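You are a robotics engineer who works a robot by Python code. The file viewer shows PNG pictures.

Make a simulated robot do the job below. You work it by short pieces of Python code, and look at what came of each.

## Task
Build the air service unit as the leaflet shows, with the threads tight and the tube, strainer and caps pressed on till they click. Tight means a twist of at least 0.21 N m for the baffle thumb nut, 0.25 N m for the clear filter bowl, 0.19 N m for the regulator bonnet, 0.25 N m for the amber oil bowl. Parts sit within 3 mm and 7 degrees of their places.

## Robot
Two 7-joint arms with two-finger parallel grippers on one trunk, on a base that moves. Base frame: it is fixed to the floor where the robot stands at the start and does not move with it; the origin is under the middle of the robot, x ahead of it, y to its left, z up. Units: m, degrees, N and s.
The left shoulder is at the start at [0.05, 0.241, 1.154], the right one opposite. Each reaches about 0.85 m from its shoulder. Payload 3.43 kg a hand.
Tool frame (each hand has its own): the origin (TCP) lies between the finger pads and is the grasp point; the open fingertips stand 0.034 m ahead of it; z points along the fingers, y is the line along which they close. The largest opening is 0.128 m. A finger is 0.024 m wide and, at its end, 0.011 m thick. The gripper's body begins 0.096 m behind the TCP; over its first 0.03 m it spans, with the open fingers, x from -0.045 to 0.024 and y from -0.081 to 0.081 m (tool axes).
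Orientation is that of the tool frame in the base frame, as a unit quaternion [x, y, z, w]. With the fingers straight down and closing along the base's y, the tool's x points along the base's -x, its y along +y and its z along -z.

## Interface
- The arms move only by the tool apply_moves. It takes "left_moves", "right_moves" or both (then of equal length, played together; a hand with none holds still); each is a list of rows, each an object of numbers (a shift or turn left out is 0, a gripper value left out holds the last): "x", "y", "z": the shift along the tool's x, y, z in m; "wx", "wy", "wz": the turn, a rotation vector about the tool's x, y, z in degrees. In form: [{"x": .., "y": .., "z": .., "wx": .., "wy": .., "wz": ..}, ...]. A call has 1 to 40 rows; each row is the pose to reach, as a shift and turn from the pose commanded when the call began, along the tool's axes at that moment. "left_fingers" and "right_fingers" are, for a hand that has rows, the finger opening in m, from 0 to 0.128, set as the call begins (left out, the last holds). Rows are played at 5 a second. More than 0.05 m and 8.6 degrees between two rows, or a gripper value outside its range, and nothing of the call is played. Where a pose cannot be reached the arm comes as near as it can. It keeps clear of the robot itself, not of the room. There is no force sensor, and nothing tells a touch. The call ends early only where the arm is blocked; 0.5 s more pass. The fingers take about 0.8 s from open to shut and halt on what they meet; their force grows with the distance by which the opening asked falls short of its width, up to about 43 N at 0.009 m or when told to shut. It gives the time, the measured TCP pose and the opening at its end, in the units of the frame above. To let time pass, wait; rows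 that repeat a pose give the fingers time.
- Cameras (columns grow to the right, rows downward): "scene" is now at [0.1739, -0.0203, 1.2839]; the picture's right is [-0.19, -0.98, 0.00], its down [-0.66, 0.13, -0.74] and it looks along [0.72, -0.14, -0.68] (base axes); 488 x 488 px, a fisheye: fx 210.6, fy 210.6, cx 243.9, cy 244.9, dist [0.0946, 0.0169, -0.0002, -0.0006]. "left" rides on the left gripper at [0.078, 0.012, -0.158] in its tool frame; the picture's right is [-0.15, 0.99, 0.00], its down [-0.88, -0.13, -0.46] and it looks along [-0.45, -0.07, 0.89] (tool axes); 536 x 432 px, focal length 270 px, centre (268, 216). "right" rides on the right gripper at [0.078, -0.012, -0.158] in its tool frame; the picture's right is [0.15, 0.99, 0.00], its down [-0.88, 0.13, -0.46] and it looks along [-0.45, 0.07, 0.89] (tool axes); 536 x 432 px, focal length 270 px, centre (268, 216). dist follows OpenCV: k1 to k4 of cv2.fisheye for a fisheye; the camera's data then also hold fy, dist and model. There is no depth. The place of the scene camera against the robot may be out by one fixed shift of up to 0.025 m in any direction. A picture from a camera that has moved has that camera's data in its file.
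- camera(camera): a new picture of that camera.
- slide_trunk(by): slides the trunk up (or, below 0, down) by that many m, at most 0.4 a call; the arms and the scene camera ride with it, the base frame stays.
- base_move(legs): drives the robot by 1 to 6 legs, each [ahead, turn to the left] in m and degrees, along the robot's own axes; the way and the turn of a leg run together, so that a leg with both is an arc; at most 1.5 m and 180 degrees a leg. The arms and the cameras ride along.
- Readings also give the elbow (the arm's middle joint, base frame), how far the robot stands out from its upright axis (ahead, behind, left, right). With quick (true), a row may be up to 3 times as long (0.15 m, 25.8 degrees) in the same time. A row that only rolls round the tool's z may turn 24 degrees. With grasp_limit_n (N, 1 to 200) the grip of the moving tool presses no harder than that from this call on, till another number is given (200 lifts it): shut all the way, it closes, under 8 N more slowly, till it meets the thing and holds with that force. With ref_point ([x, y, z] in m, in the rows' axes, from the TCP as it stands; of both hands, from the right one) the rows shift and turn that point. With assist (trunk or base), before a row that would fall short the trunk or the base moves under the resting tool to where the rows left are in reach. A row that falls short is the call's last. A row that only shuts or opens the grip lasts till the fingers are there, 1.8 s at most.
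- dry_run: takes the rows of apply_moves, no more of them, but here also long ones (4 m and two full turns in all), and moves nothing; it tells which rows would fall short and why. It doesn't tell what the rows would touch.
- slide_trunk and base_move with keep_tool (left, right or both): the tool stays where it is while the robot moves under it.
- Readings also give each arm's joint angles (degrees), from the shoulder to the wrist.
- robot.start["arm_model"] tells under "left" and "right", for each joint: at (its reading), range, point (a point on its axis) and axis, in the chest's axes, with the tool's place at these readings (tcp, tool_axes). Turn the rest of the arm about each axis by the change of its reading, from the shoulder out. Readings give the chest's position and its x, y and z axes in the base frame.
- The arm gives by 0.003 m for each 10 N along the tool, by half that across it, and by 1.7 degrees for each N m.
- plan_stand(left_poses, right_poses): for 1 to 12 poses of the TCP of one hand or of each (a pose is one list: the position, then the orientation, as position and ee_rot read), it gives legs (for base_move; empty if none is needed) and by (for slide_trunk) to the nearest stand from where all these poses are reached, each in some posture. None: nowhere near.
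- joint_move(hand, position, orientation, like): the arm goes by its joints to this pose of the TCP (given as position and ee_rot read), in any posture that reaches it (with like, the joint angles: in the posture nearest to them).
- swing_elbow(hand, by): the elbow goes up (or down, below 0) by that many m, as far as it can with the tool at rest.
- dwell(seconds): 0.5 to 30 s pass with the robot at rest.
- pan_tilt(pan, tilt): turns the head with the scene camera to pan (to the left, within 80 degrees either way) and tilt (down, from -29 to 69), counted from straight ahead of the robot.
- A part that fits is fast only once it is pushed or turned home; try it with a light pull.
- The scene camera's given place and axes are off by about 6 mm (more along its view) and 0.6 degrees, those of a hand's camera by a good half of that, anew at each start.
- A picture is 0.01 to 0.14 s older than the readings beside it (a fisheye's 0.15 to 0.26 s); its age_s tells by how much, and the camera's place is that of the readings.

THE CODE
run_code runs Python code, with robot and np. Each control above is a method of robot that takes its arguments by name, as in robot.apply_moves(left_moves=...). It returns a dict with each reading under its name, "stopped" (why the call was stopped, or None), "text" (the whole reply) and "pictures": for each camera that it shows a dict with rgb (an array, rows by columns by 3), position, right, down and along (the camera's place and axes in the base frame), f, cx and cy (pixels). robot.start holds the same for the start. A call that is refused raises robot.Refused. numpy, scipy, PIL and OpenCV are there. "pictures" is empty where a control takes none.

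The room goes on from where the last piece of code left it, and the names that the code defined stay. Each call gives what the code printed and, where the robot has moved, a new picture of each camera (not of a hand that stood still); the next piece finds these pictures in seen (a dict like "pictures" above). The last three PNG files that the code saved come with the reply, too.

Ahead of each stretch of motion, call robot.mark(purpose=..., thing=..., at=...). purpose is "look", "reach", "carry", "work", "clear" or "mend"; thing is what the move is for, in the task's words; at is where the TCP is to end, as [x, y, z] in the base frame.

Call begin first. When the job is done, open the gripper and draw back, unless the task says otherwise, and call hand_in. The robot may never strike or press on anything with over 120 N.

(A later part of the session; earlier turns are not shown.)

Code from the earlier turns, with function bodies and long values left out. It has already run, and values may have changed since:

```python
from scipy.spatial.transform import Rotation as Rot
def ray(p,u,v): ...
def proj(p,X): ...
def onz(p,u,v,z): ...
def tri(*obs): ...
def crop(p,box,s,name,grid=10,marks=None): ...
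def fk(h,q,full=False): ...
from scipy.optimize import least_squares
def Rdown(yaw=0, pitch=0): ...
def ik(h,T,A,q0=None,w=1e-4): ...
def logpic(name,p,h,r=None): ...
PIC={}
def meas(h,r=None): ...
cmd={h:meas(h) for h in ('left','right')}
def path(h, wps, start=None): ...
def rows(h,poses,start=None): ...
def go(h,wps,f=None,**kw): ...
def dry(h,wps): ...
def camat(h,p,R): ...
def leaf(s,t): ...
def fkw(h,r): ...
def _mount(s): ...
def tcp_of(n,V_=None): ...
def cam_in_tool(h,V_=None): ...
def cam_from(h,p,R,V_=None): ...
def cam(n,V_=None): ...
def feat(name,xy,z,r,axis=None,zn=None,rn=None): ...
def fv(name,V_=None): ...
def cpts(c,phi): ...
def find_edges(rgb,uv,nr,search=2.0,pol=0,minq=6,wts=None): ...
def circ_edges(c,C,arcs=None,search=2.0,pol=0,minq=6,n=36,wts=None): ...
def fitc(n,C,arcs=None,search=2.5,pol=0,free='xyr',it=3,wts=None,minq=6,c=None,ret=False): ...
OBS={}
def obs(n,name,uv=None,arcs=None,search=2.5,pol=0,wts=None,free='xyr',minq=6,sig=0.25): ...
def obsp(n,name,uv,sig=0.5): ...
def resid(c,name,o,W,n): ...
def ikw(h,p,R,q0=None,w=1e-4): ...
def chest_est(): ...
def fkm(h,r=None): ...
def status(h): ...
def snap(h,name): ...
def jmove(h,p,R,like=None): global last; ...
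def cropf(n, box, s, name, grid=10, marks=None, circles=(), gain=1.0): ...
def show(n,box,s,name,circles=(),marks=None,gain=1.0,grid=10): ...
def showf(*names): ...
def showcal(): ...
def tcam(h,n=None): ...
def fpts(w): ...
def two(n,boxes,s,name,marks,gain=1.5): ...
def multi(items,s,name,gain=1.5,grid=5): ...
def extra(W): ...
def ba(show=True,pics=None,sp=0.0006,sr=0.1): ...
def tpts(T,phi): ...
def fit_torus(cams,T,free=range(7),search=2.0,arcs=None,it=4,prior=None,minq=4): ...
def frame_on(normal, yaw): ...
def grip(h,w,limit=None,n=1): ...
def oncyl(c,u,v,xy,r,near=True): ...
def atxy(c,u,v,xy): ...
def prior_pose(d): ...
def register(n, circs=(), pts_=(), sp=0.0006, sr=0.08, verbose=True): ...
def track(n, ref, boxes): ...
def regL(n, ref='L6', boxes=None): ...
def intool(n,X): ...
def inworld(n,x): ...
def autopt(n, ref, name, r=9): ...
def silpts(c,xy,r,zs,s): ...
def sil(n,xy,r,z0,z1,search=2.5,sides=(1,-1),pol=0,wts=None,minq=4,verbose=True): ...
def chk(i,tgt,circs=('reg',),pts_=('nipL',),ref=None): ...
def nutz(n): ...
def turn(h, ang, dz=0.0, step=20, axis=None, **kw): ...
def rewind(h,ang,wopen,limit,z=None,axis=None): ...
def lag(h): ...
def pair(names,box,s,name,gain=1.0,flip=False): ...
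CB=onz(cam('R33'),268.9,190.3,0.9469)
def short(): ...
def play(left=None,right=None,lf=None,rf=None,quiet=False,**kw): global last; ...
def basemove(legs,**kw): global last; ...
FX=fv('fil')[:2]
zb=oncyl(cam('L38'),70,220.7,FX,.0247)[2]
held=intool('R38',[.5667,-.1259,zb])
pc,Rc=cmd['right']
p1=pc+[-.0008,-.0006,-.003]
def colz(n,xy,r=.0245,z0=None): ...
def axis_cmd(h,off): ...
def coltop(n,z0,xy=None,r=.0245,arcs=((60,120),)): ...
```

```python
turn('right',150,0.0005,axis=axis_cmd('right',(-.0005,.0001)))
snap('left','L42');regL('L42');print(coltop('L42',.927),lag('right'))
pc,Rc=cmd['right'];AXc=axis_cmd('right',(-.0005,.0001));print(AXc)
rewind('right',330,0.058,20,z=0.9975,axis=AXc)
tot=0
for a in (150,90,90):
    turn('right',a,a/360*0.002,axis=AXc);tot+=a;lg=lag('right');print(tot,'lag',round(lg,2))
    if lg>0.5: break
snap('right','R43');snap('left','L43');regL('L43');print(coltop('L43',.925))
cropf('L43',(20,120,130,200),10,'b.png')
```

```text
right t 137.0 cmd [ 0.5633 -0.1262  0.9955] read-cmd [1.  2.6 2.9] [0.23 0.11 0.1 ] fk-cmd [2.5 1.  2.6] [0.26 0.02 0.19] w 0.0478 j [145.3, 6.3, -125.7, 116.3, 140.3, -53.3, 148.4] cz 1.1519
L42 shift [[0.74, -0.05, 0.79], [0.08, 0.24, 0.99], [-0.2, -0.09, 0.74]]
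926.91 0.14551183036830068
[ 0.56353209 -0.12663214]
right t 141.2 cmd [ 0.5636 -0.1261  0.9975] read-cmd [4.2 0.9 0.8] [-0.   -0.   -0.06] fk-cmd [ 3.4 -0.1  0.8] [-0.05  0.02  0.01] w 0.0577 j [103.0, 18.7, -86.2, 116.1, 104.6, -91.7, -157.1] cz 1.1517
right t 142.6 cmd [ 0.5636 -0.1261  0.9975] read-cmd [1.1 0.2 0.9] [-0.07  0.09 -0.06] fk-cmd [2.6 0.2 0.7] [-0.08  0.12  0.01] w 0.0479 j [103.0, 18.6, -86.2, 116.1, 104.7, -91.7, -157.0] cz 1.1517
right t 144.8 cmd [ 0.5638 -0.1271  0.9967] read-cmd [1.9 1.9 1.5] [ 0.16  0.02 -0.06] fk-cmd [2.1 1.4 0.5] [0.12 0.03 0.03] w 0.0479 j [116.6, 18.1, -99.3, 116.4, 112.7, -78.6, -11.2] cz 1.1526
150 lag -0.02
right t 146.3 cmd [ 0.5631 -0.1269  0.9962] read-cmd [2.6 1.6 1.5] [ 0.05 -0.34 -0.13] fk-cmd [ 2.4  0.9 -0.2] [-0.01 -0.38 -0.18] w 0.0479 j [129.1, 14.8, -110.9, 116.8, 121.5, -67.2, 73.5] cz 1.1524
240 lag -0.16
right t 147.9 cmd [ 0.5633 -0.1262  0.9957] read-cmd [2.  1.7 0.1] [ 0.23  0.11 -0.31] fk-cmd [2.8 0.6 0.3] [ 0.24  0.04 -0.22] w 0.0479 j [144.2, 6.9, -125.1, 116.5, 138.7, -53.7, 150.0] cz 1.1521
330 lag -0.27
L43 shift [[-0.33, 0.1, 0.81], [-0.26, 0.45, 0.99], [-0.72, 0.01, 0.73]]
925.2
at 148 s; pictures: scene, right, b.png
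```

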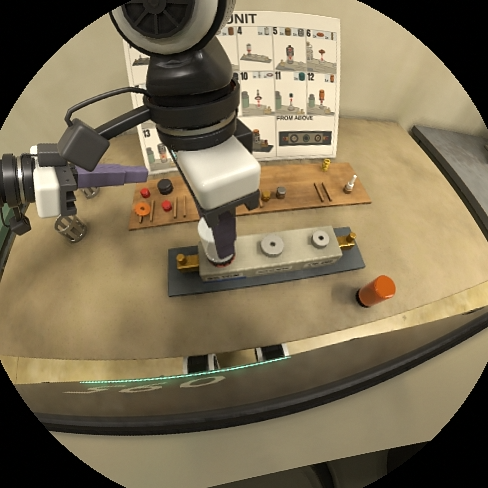

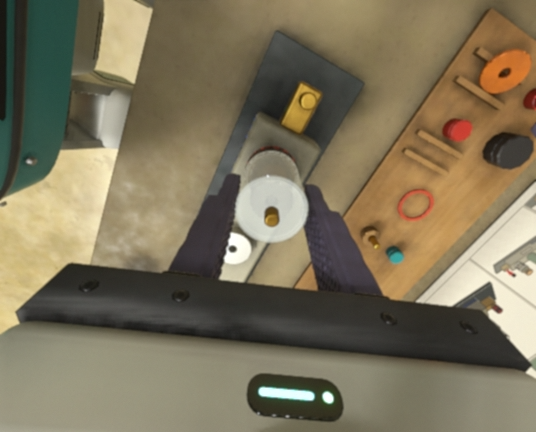

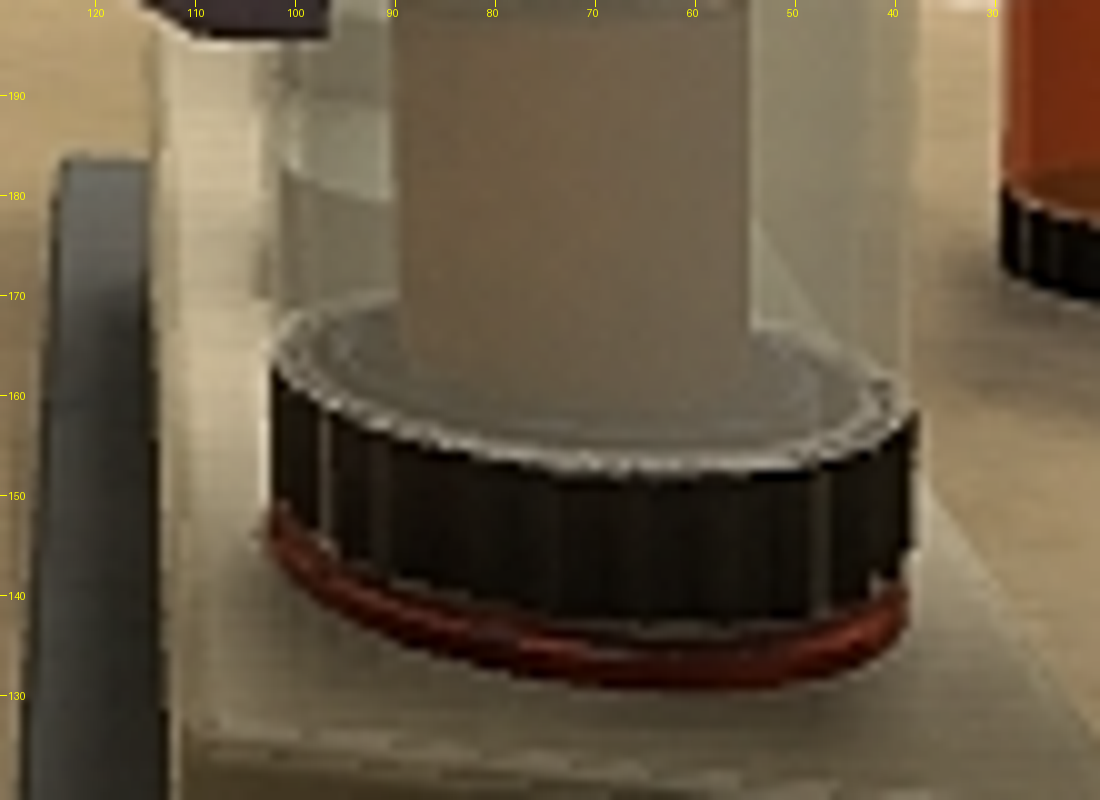

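```python
rewind('right',330,0.058,20,z=0.9957,axis=AXc)
tot=0
for a in (150,60,60,60):
    turn('right',a,a/360*0.002,axis=AXc);tot+=a;lg=lag('right');print(tot,'lag',round(lg,2))
    if lg>0.45: break
snap('right','R44');snap('left','L44');regL('L44');print(coltop('L44',.9235))
cropf('L44',(20,120,130,200),10,'b.png')
```

```text
right t 152.4 cmd [ 0.5636 -0.1261  0.9957] read-cmd [1.8 2.4 0.5] [-0.16  0.02 -0.22] fk-cmd [1.9 1.1 0.3] [-0.12  0.08 -0.15] w 0.0581 j [102.5, 18.4, -85.9, 116.2, 104.3, -92.0, -156.5] cz 1.1508
right t 153.6 cmd [ 0.5636 -0.1261  0.9957] read-cmd [2.1 2.3 0.5] [-0.18 -0.14  0.03] fk-cmd [2.5 1.2 0.8] [-0.1  -0.12 -0.05] w 0.0478 j [102.6, 18.4, -85.9, 116.2, 104.2, -92.0, -156.6] cz 1.1508
right t 155.8 cmd [ 0.5638 -0.1271  0.9949] read-cmd [ 1.4  1.3 -0.1] [-0.02  0.16 -0.06] fk-cmd [1.9 1.1 1.2] [ 0.02  0.13 -0.15] w 0.0475 j [116.4, 18.1, -99.3, 116.4, 112.6, -78.7, -11.0] cz 1.1524
150 lag -0.11
right t 156.7 cmd [ 0.5633 -0.1271  0.9945] read-cmd [ 1.5  1.4 -0. ] [ 0.26 -0.02 -0.35] fk-cmd [2.6 1.6 0.1] [ 0.13 -0.04 -0.32] w 0.0475 j [123.8, 16.4, -106.5, 116.6, 117.5, -71.5, 46.1] cz 1.1531
210 lag -0.34
right t 157.8 cmd [ 0.563  -0.1266  0.9942] read-cmd [ 1.5  1.4 -0.6] [ 0.2  -0.26 -0.25] fk-cmd [2.3 1.3 0.7] [ 0.1  -0.12 -0.23] w 0.0475 j [133.0, 13.0, -114.9, 116.7, 125.3, -63.2, 100.7] cz 1.153
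270 lag -0.24
right t 158.8 cmd [ 0.5633 -0.1262  0.9939] read-cmd [ 1.5  1.4 -0.7] [ 0.16  0.02 -0.47] fk-cmd [2.8 1.1 1.3] [ 0.12 -0.07 -0.35] w 0.0475 j [143.4, 7.1, -124.5, 116.5, 137.5, -54.1, 151.2] cz 1.1525
330 lag -0.41
L44 shift [[0.46, 0.4, 0.82], [0.01, 0.62, 0.99], [-0.3, 0.1, 0.73]]
923.31
at 159 s; pictures: scene, b.png
```

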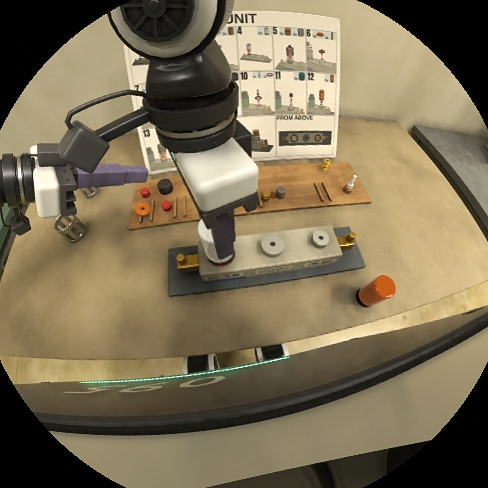

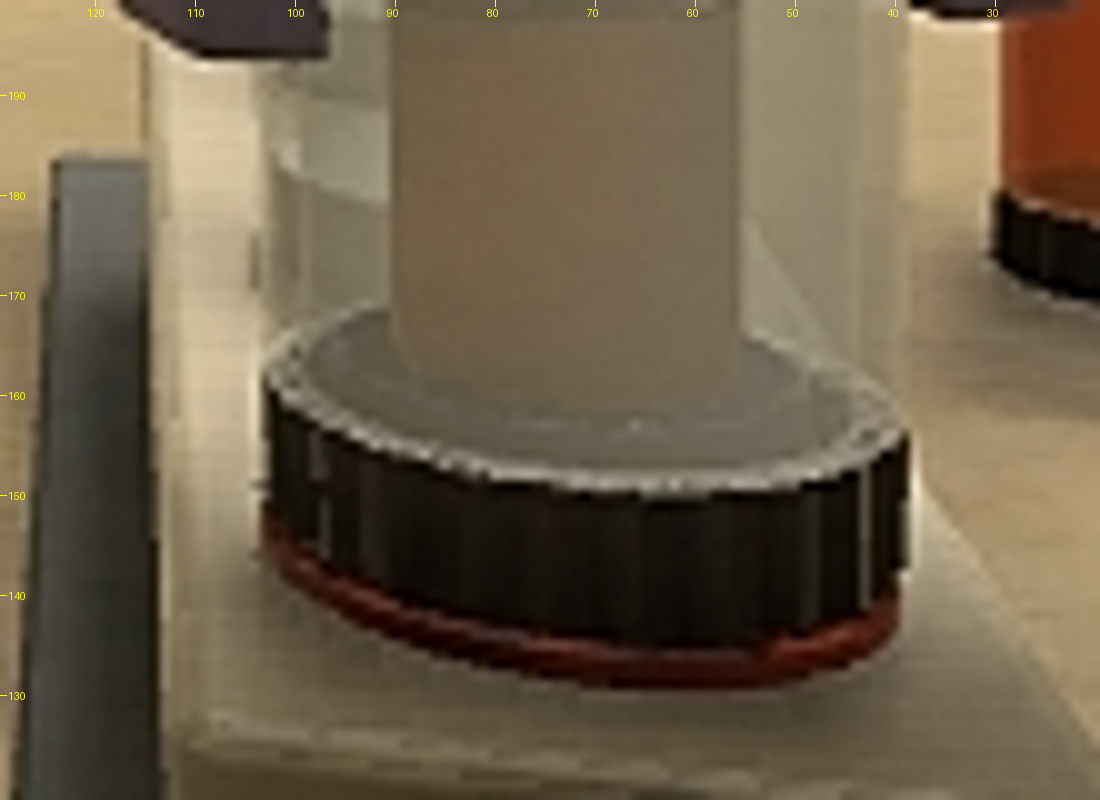

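```python
rewind('right',260,0.058,20,z=0.9942,axis=AXc)
tot=0;l0=lag('right');print('l0',l0)
for a in (65,20,15,15,15,15,15,20,20,20,20):
    turn('right',a,a/360*0.002,axis=AXc);tot+=a;lg=lag('right');print(tot,'lag',round(lg,2))
    if lg>0.55: break
snap('right','R45');snap('left','L45');regL('L45');print(coltop('L45',.923))
cropf('L45',(20,120,130,200),10,'b.png')
```

```text
right t 162.7 cmd [ 0.564  -0.1265  0.9942] read-cmd [2.5 2.3 1.9] [-0.11 -0.12  0.07] fk-cmd [1.4 0.6 1.8] [ 0.01 -0.11 -0.04] w 0.0582 j [107.6, 18.8, -91.0, 116.6, 106.9, -86.8, -87.9] cz 1.1525
right t 164.0 cmd [ 0.564  -0.1265  0.9942] read-cmd [1.2 2.3 0.8] [ 0.01 -0.11  0.07] fk-cmd [1.3 1.  1.8] [ 0.11 -0.1  -0.04] w 0.0485 j [107.6, 18.8, -91.0, 116.6, 106.9, -86.7, -87.9] cz 1.1525
l0 0.018958112290965386
right t 165.4 cmd [ 0.5639 -0.127   0.9938] read-cmd [1.4 3.  0.9] [-0.11 -0.2  -0.18] fk-cmd [1.5 1.7 1.9] [-0.03 -0.14 -0.19] w 0.0485 j [114.2, 18.2, -97.2, 116.5, 110.9, -80.7, -24.8] cz 1.1521
65 lag -0.19
right t 166.0 cmd [ 0.5637 -0.1271  0.9937] read-cmd [1.6 3.1 0.8] [-0.15 -0.18 -0.13] fk-cmd [0.9 2.1 1.5] [-0.05 -0.09 -0.19] w 0.0485 j [116.4, 17.8, -99.4, 116.6, 112.3, -78.5, -5.5] cz 1.153
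85 lag -0.16
right t 166.5 cmd [ 0.5636 -0.1271  0.9936] read-cmd [2.7 2.8 1.8] [-0.08 -0.08  0.84] fk-cmd [1.7 2.  1.4] [-0.09 -0.11  0.88] w 0.0486 j [117.5, 17.6, -100.5, 116.5, 113.0, -77.5, 7.9] cz 1.153
100 lag 0.86
L45 shift [[-0.26, 0.63, 0.95], [-0.19, 0.76, 1.0], [-0.68, 0.22, 0.68]]
922.77
at 166 s; pictures: scene, right, b.png
```

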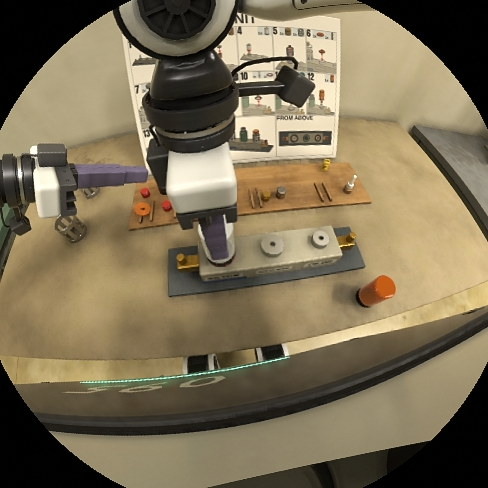

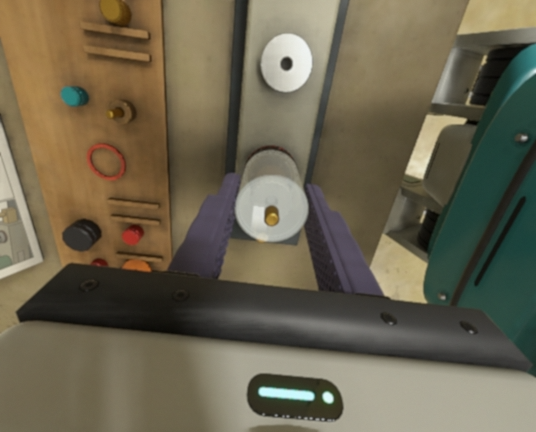

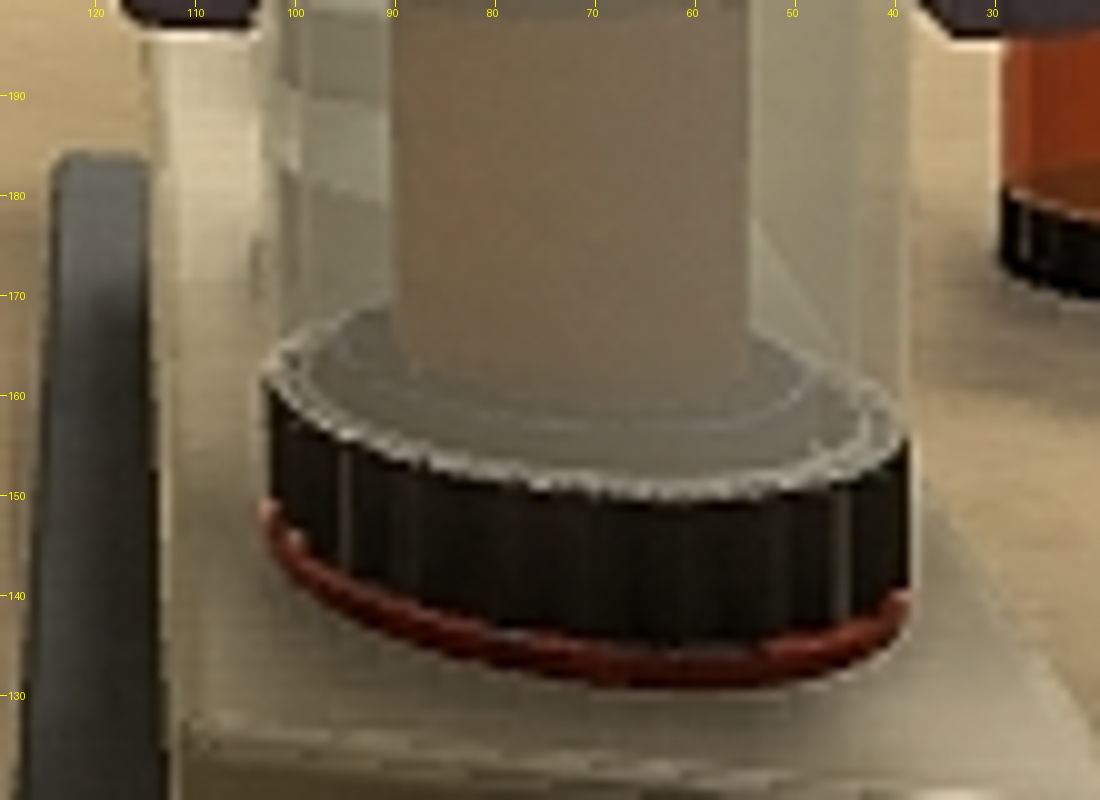

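```python
show('L1',(410,105,536,245),9,'a.png',gain=1.2)
show('R1',(470,205,536,310),9,'b.png',gain=1.2)
crop(PIC['S1']['rgb'],(20,160,115,245),10,'c.png',10)
```

```text
at 166 s; pictures: a.png, b.png, c.png
```

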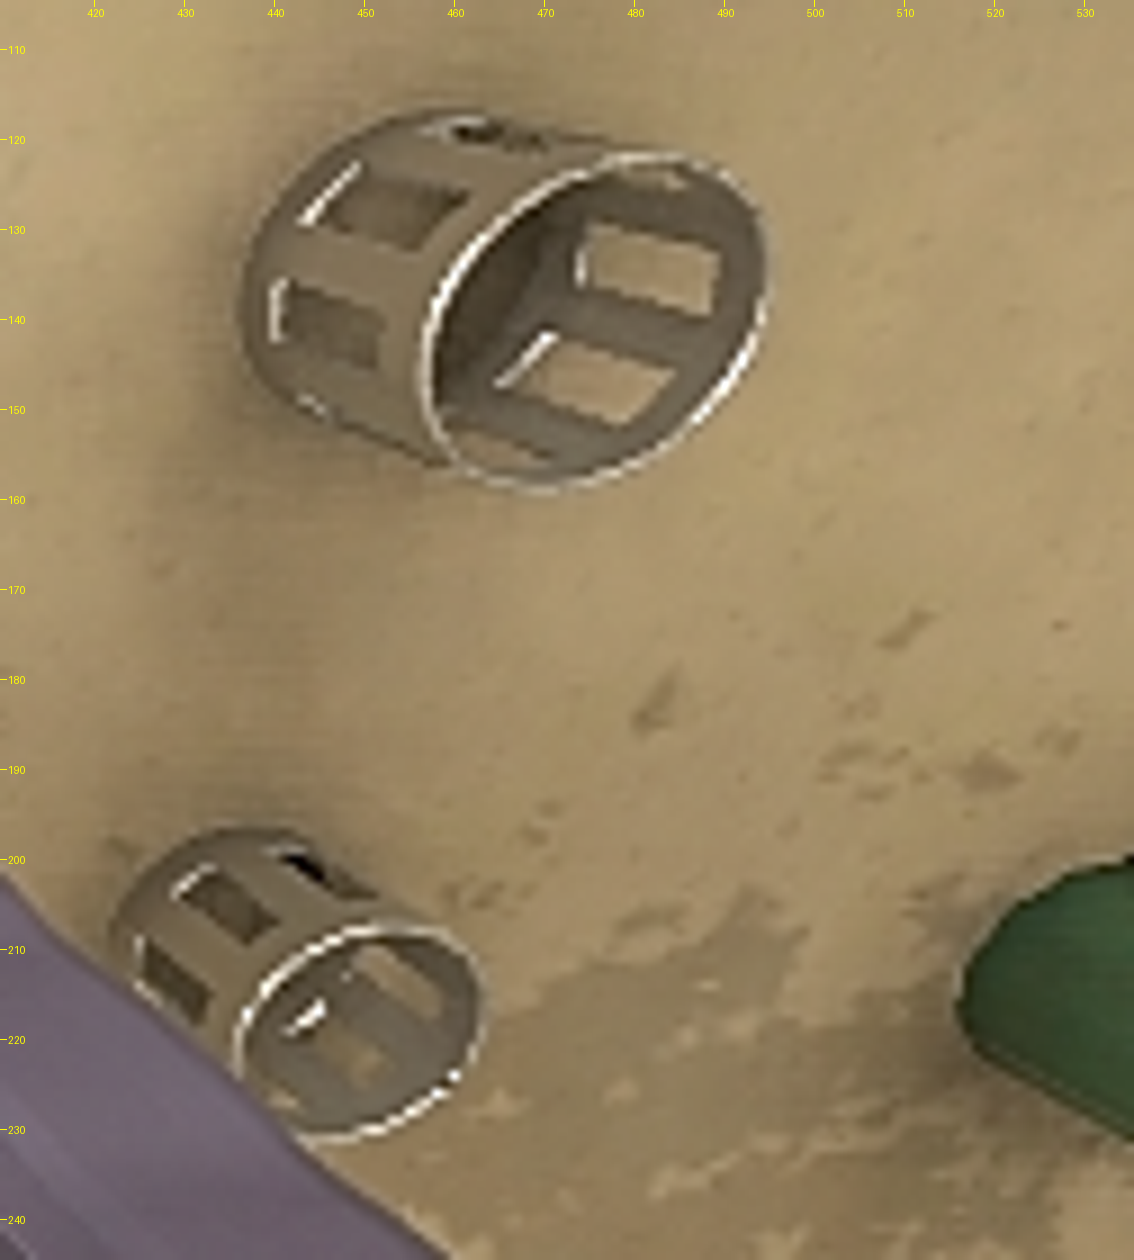

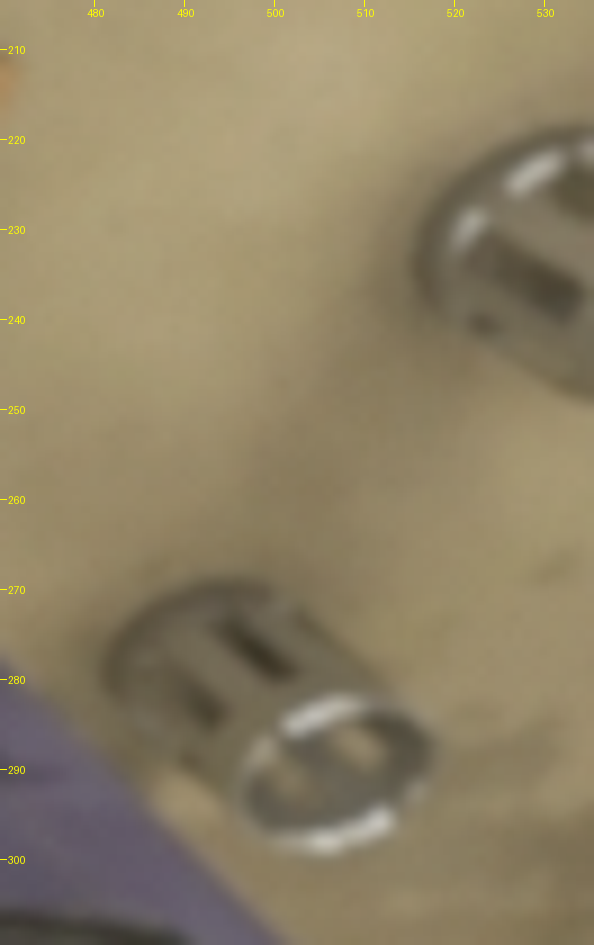

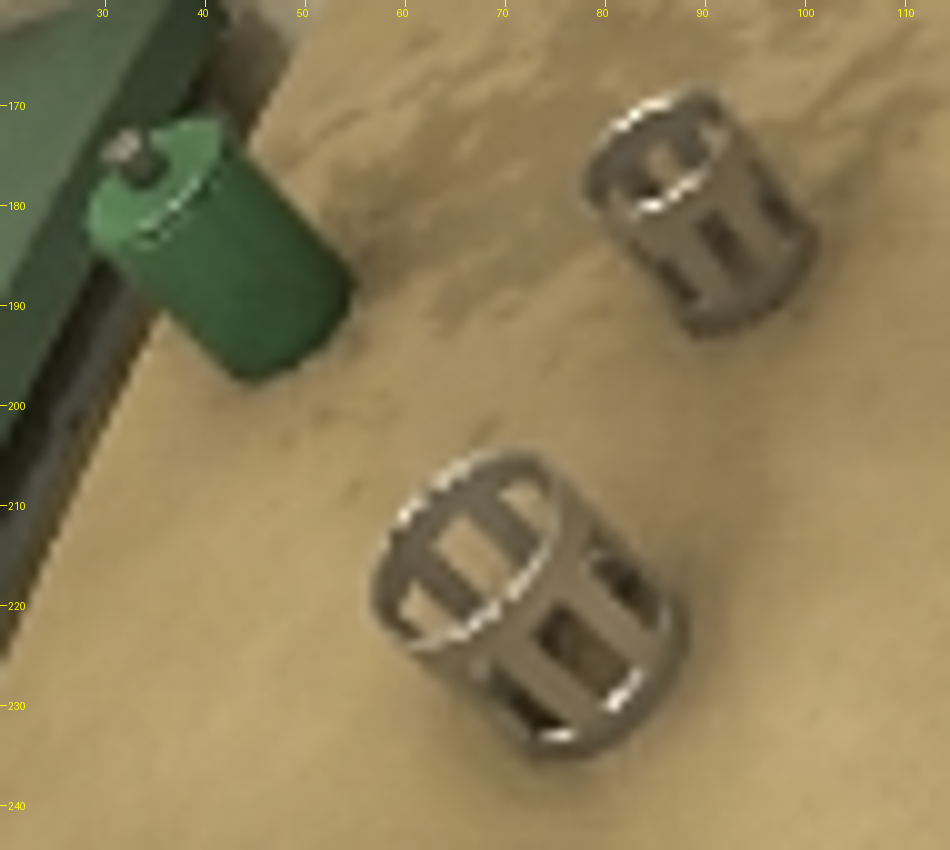

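```python
ZT=0.853
print('g2 top',tri((cam('L1'),449.5,219),(cam('R1'),507,290.2)))
# scene camera correction from known parts in S1
S1=PIC['S1'];crop(S1['rgb'],(125,120,385,270),6,'a.png',10)
for z in (0.905,0.91,0.915):
    X=onz(cam('L1'),475.6,140.2,z);print(z,X, fitc('L1',[*X,.028],pol=1,search=2,arcs=[(200,340)])*1000)
Cb=fitc('L1',[*onz(cam('L1'),453,133.5,ZT),.028],pol=1,search=3,arcs=[(160,310)]);print('g1 bottom',Cb*1000)
Cb2=fitc('L1',[*onz(cam('L1'),433.8,207,ZT),.024],pol=1,search=3,arcs=[(130,270)]);print('g2 bottom',Cb2*1000)
Cb3=fitc('L1',[*onz(cam('L1'),531,213,ZT),.024],pol=1,search=3,arcs=[(160,300)],free='xy');print('bonnet bottom',Cb3*1000)
```

```text
g2 top (array([0.8422, 0.2177, 0.9026]), [0.0001, 0.0001])
0.905 [0.70791714 0.23182925 0.905     ] [709.09546491 232.10571482 905.          26.06431597]
0.91 [0.70644145 0.22822478 0.91      ] [707.60541593 228.49803147 910.          25.74960193]
0.915 [0.70496576 0.22462031 0.915     ] [706.11851466 224.88887812 915.          25.43147387]
g1 bottom [708.61495657 230.84015053 853.          28.44721114]
g2 bottom [842.0080626  216.49484013 853.          21.53639725]
bonnet bottom [876.11498552 400.73103906 853.          24.        ]
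at 166 s; pictures: a.png
```

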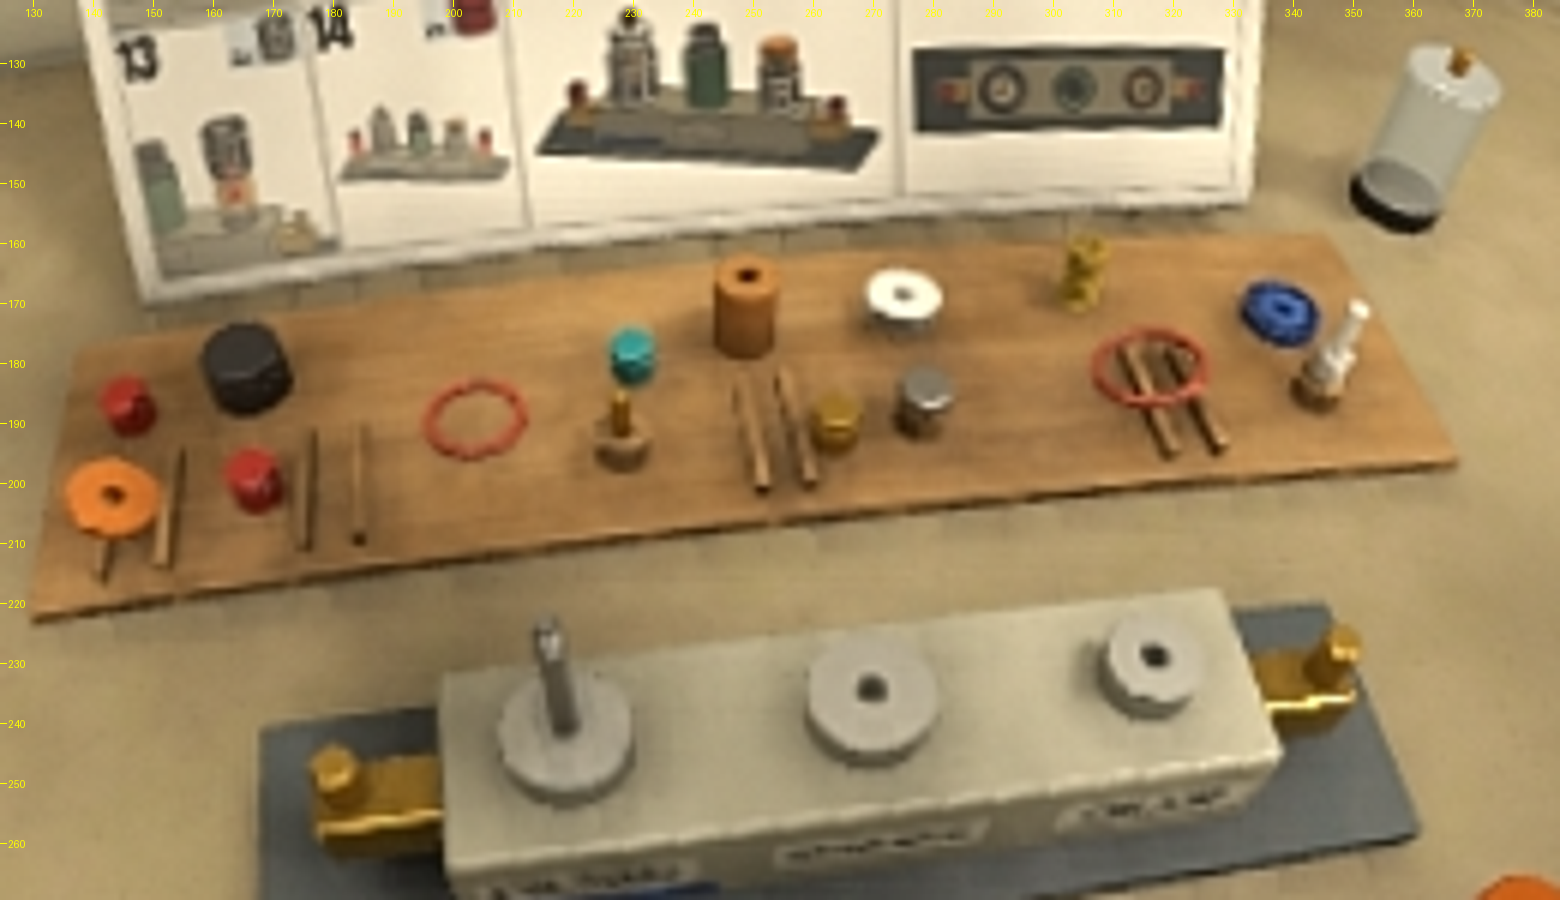

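```python
SP=[(fv('reg')[:3],(269.7,234.3)),(fv('oil')[:3],(317,228.8)),(fv('dia')[:3],(143.3,201.8)),(fv('elem')[:3],(249.2,165.3)),(fv('nut')[:3],(275,168.5)),(CB,(368.5,128.2)),(fv('tube')[:3],(350.8,170.8)),(fv('nipL')[:3],(180.2,246.8)),(fv('nipR')[:3],(348.3,225.8)),(fv('stud')[:3],(215.5,224.2)),([.8422,.2177,.9026],(85,174.8)),([.7088,.231,.9065],(66.2,214.5))]
def scor(p,x):
    A=np.stack([p['right'],p['down'],p['along']],1);B=A@Rot.from_rotvec(x[3:]).as_matrix();q=dict(p);q.update(position=p['position']+x[:3],right=B[:,0],down=B[:,1],along=B[:,2]);return q
s=least_squares(lambda x:(proj(scor(S1,x),[a for a,b in SP])-[b for a,b in SP]).ravel(),np.zeros(6));SX=s.x;print(SX[:3]*1000,np.degrees(SX[3:]),s.fun.std())
S1c=scor(S1,SX);print('bonnet stem',atxy(S1c,31.8,174,[.876,.401]),'top',atxy(S1c,35.3,178,[.876,.401]),'amber',onz(S1c,358.5,290.5,ZT))
cmd['right']=(cmd['right'][0]+[.0018,.001,.0005],cmd['right'][1])
robot.mark(purpose='clear',thing='clear filter bowl',at=[*FX.round(3),1.06])
grip('right',0.058,200);print('lag after release',lag('right'))
pc,Rc=cmd['right'];D_=fv('drain');Rd=Rdown(88);G1=np.array([.7088,.231]);Rg=Rdown(-50)
robot.mark(purpose='reach',thing='large bowl guard and drain cap',at=[*G1.round(3),0.92])
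pr=path('right',[([*pc[:2],1.06],Rc,0.15),([D_[0]-.02,D_[1]+.015,1.0],Rd),([*D_[:2],0.97],Rd,0.15),([*D_[:2],0.928],Rd,0.08)])
pl=path('left',[([G1[0],G1[1]-.02,1.01],Rg),([*G1,0.99],Rg,0.12),([*G1,0.958],Rg,0.08)])
play(left=pl,right=pr,lf=0.072)
snap('right','R46');snap('left','L46')
show('R46',(215,130,325,240),7,'a.png',circles=['drain'])
show('L46',(195,110,335,250),7,'b.png',circles=[[*G1,.9065,.027],[*G1,ZT,.028]])
```

```text
[  7.96257567 -13.78576829 -15.35588899] [ 0.06342584  0.13596552 -0.33183555] 0.3308640975857043
bonnet stem [0.87637255 0.40065706 0.93351311] top [0.87593804 0.40105695 0.91696643] amber [ 0.44270072 -0.38127525  0.853     ]
right t 167.2 cmd [ 0.5654 -0.1261  0.9941] read-cmd [-1.4  1.8  0.9] [-0.01 -0.16  0.03] fk-cmd [-1.1  1.4  1. ] [-0.08 -0.09  0.04] w 0.0585 j [117.6, 17.5, -100.5, 116.6, 113.1, -77.4, 8.9] cz 1.153
lag after release 0.033729017155546305
left t 170.0 cmd [0.7088 0.231  0.958 ] read-cmd [0.9 1.7 1.7] [-0.05 -0.1   0.1 ] fk-cmd [0.4 0.9 1. ] [-0.11 -0.19  0.08] w 0.0723 j [120.1, 56.9, -122.7, 98.4, 104.9, -81.0, -15.1] cz 1.1533
right t 170.0 cmd [ 0.7121 -0.2428  0.928 ] read-cmd [ 1.5 -0.5  0.2] [0.   0.   0.06] fk-cmd [ 0.1  0.1 -0.5] [-0.02  0.    0.06] w 0.0585 j [105.5, 33.2, -108.3, 99.4, 101.4, -78.6, -24.2] cz 1.1533
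at 170 s; pictures: scene, right, left, a.png, b.png
```

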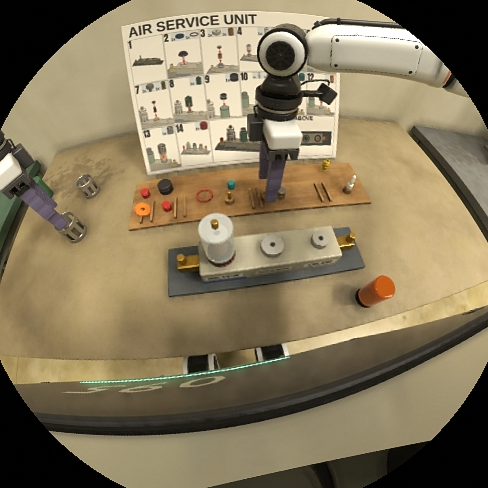

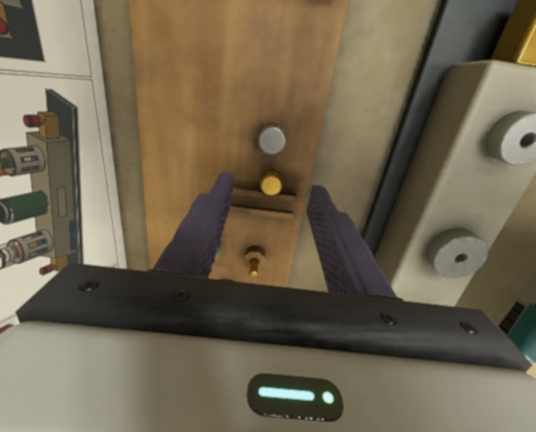

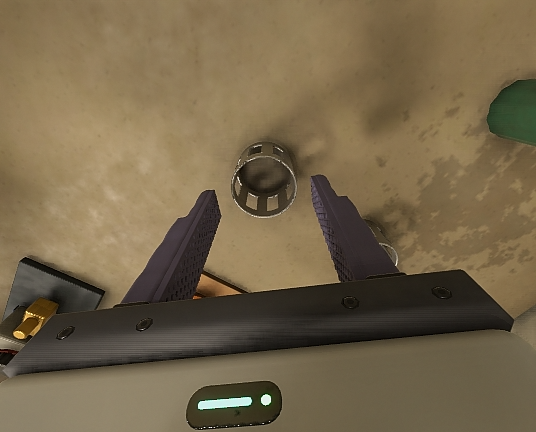

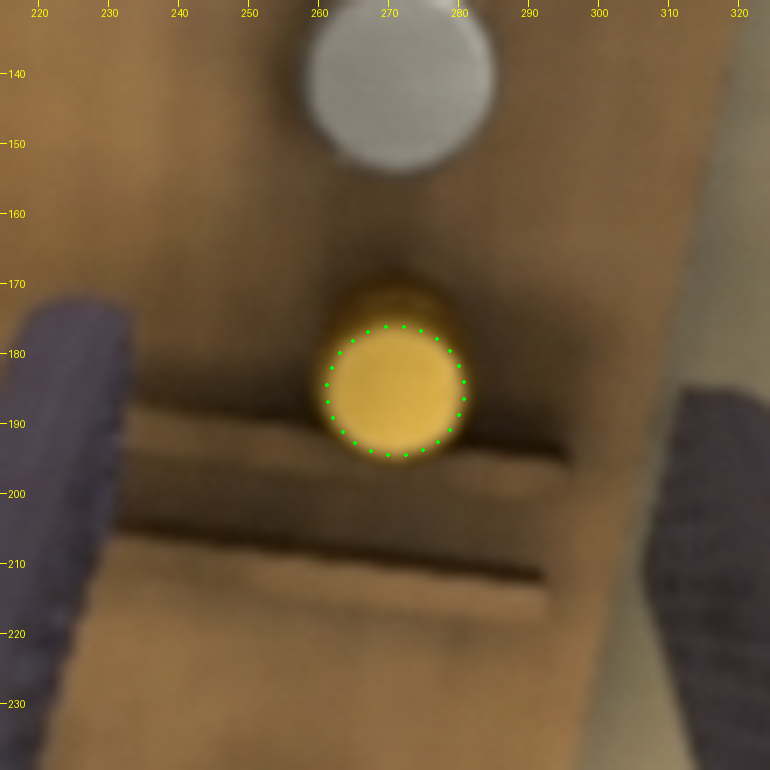

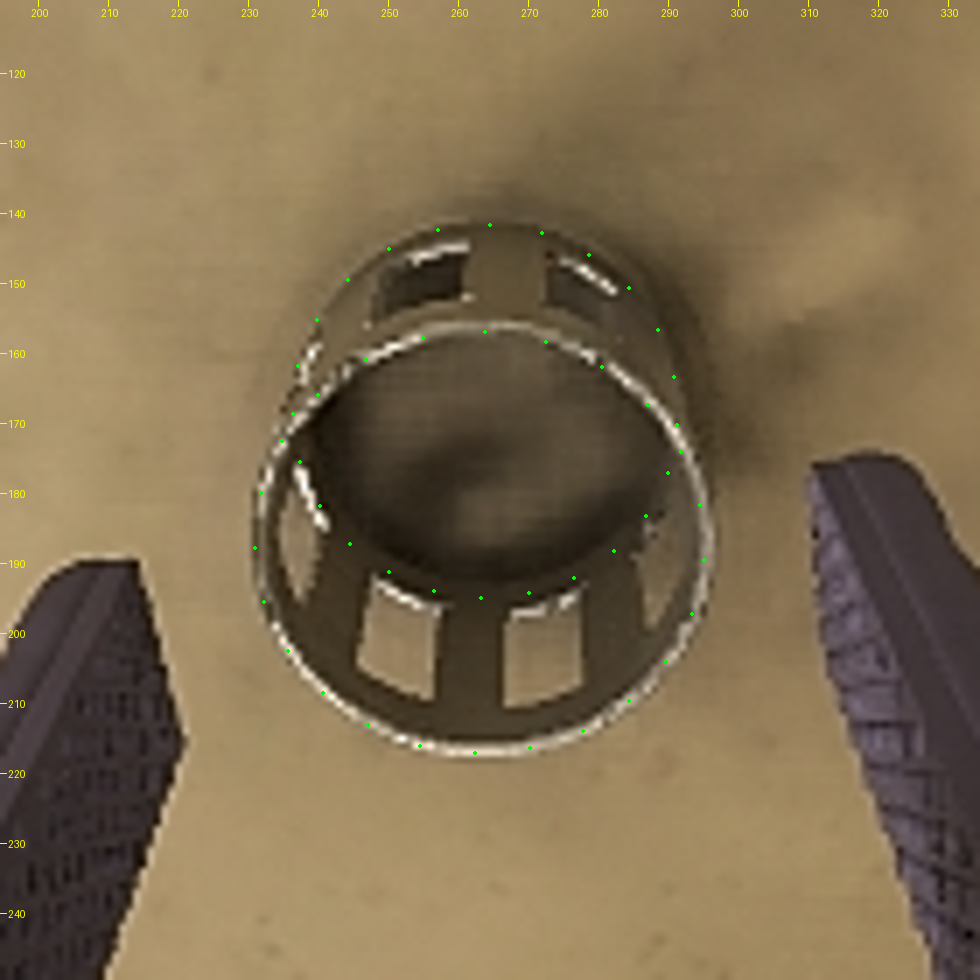

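```python
cropf('L2',(355,0,500,60),10,'a.png',gain=1.1)
cropf('L3',(380,85,440,150),14,'b.png',gain=1.1)
cropf('L1',(160,245,350,295),8,'c.png',gain=1.0)
```

```text
at 170 s; pictures: a.png, b.png, c.png
```

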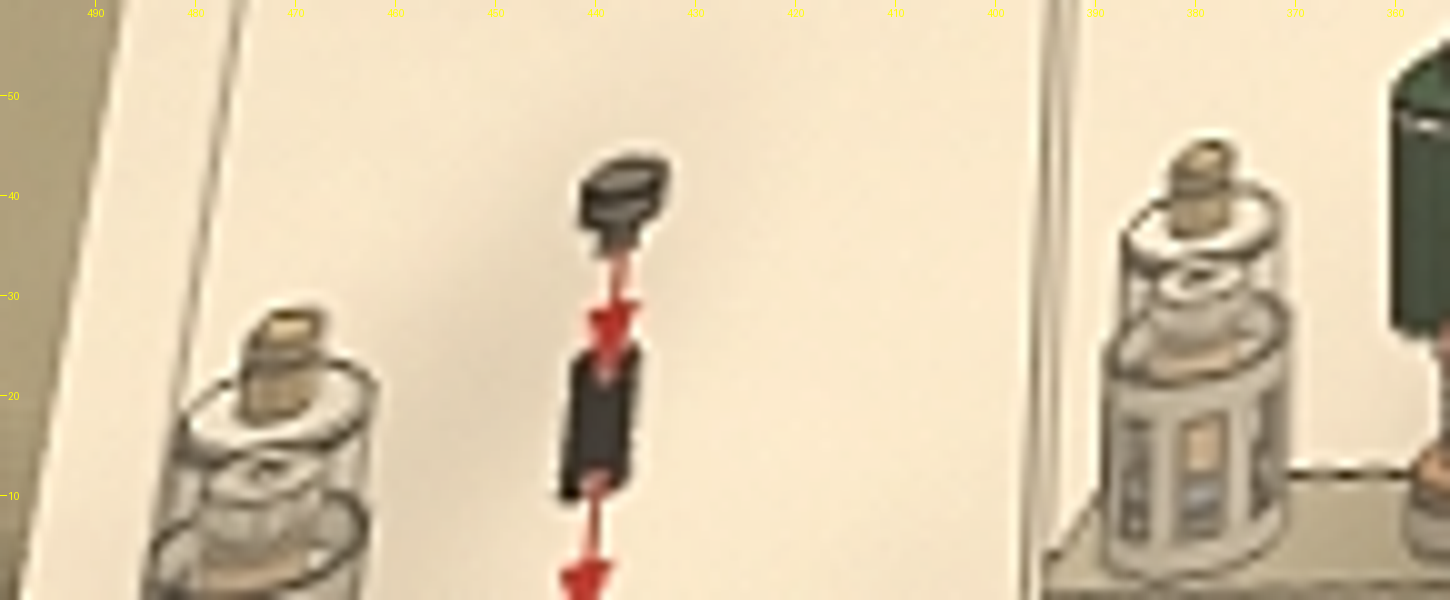

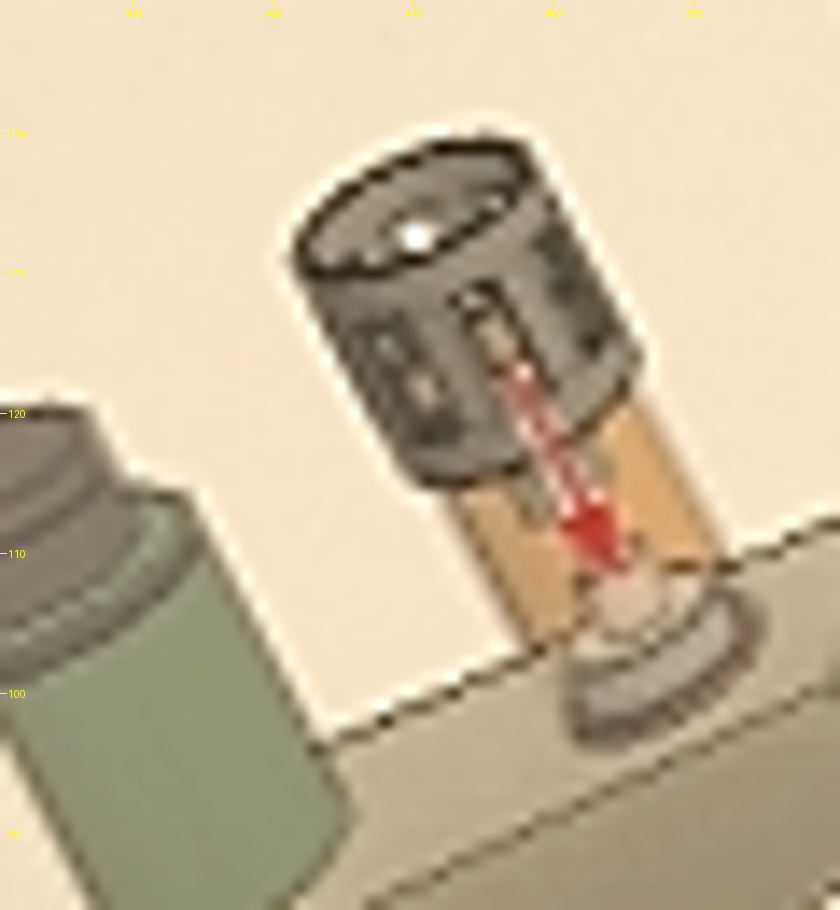

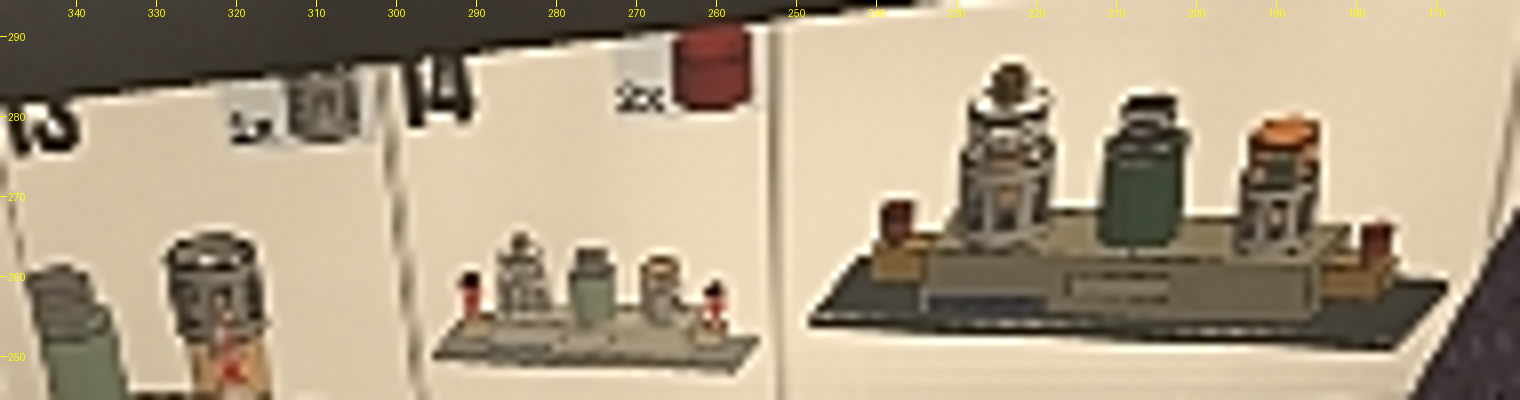

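```python
Cg=fitc('L46',[*G1,.9065,.0264],pol=1,search=1.5);print(Cg*1000)
az=lambda X,c:np.degrees(np.arctan2(X[1]-c[1],X[0]-c[0]))
a1=az(oncyl(cam('L46'),266.9,150,Cg[:2],.028),Cg);a2=az(oncyl(cam('L46'),262,203,Cg[:2],.0263,near=False),Cg);print(a1,a2+180)
barT=(a1+a2+180)/2+50
obs('R46','drain',pol=-1,search=1.5);obs('R46','seat',pol=-1,search=1.5);obs('R46','reg',pol=-1,search=2);obs('R46','regH',pol=1,search=1.5)
del OBS[('R6','seat')];ba(False);showf('drain','seat','reg')
pt,_=tcp_of('L46');pl,Rl=cmd['left'];dl=Cg[:2]-pt[:2];pt,_=tcp_of('R46');pr,Rr=cmd['right'];dr=fv('drain')[:2]-pt[:2];print(dl*1000,dr*1000)
pl=pl[:2]+dl*.8;pr=pr[:2]+dr*.8
play(left=path('left',[([*pl,0.945],Rl,0.05),([*pl,0.917],Rl,0.05)]),right=path('right',[([*pr,0.915],Rr,0.03),([*pr,0.9014],Rr,0.025)]),rf=0.028,lf=0.068)
play(left=[cmd['left']],right=[cmd['right']],lf=0.0,rf=0.0,grasp_limit_n=15)
snap('right','R47');snap('left','L47')
show('R47',(235,160,305,230),10,'a.png',circles=['drain'])
show('L47',(195,130,335,260),7,'b.png',circles=[[*Cg[:2],.9065,.027],[*Cg[:2],ZT,.028]])
```

```text
[708.87465339 231.48368173 906.5         26.28955229]
115.6609051100575 117.46181661145019
R46 drain [ 712.2 -242.7  877.     8.2] d [0.1 0.  0.  0.1] n 36 rms 0.13
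R46 seat [ 715.8 -280.1  880.    10. ] d [ 0.  -0.1  0.  -0.1] n 36 rms 0.23
R46 reg [ 562.8 -215.1  918.4   20. ] d [-0.1  0.2  0.   0.5] n 22 rms 0.31
R46 regH [ 562.7 -215.8  918.4    4.2] d [-0.2 -0.5  0.  -0.2] n 35 rms 0.32
drain [ 712.1 -242.7  877.2    8.2] sd [0.3, 0.3, 0.6, 0.1]
seat [ 715.7 -279.9  879.7   10. ] sd [0.3, 0.3, 0.6, 0.1]
reg [ 562.9 -215.4  918.4   19.5] sd [0.2, 0.2, 0.5, 0.0]
[-0.32687897 -0.55024104] [-0.23679741 -0.02481595]
left t 171.9 cmd [0.7085 0.2306 0.917 ] read-cmd [-0.4 -0.1 -0.8] [-0.05 -0.1   0.1 ] fk-cmd [-0.4  0.9 -0. ] [-0.07 -0.12  0.21] w 0.0683 j [114.1, 57.5, -121.9, 99.2, 101.0, -77.0, -13.8] cz 1.1518
right t 171.9 cmd [ 0.7119 -0.2428  0.9014] read-cmd [0.4 0.4 1.6] [0.   0.16 0.06] fk-cmd [ 0.5 -0.6  0.3] [ 0.04 -0.02 -0.08] w 0.0285 j [103.9, 32.8, -110.7, 99.4, 99.7, -75.4, -23.8] cz 1.1518
left t 173.3 cmd [0.7085 0.2306 0.917 ] read-cmd [-0.5 -0.6 -0.8] [ 0.01 -0.26  0.1 ] fk-cmd [-0.4  0.1  0.4] [-0.12 -0.17  0.2 ] w 0.0561 j [114.1, 57.5, -121.8, 99.3, 101.0, -77.0, -13.7] cz 1.1518
right t 173.3 cmd [ 0.7119 -0.2428  0.9014] read-cmd [0.5 0.3 1.6] [0.   0.   0.06] fk-cmd [ 0.5 -0.6  0.3] [ 0.04 -0.02 -0.08] w 0.0179 j [103.9, 32.8, -110.7, 99.4, 99.7, -75.4, -23.8] cz 1.1518
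at 173 s; pictures: scene, right, left, a.png, b.png
```

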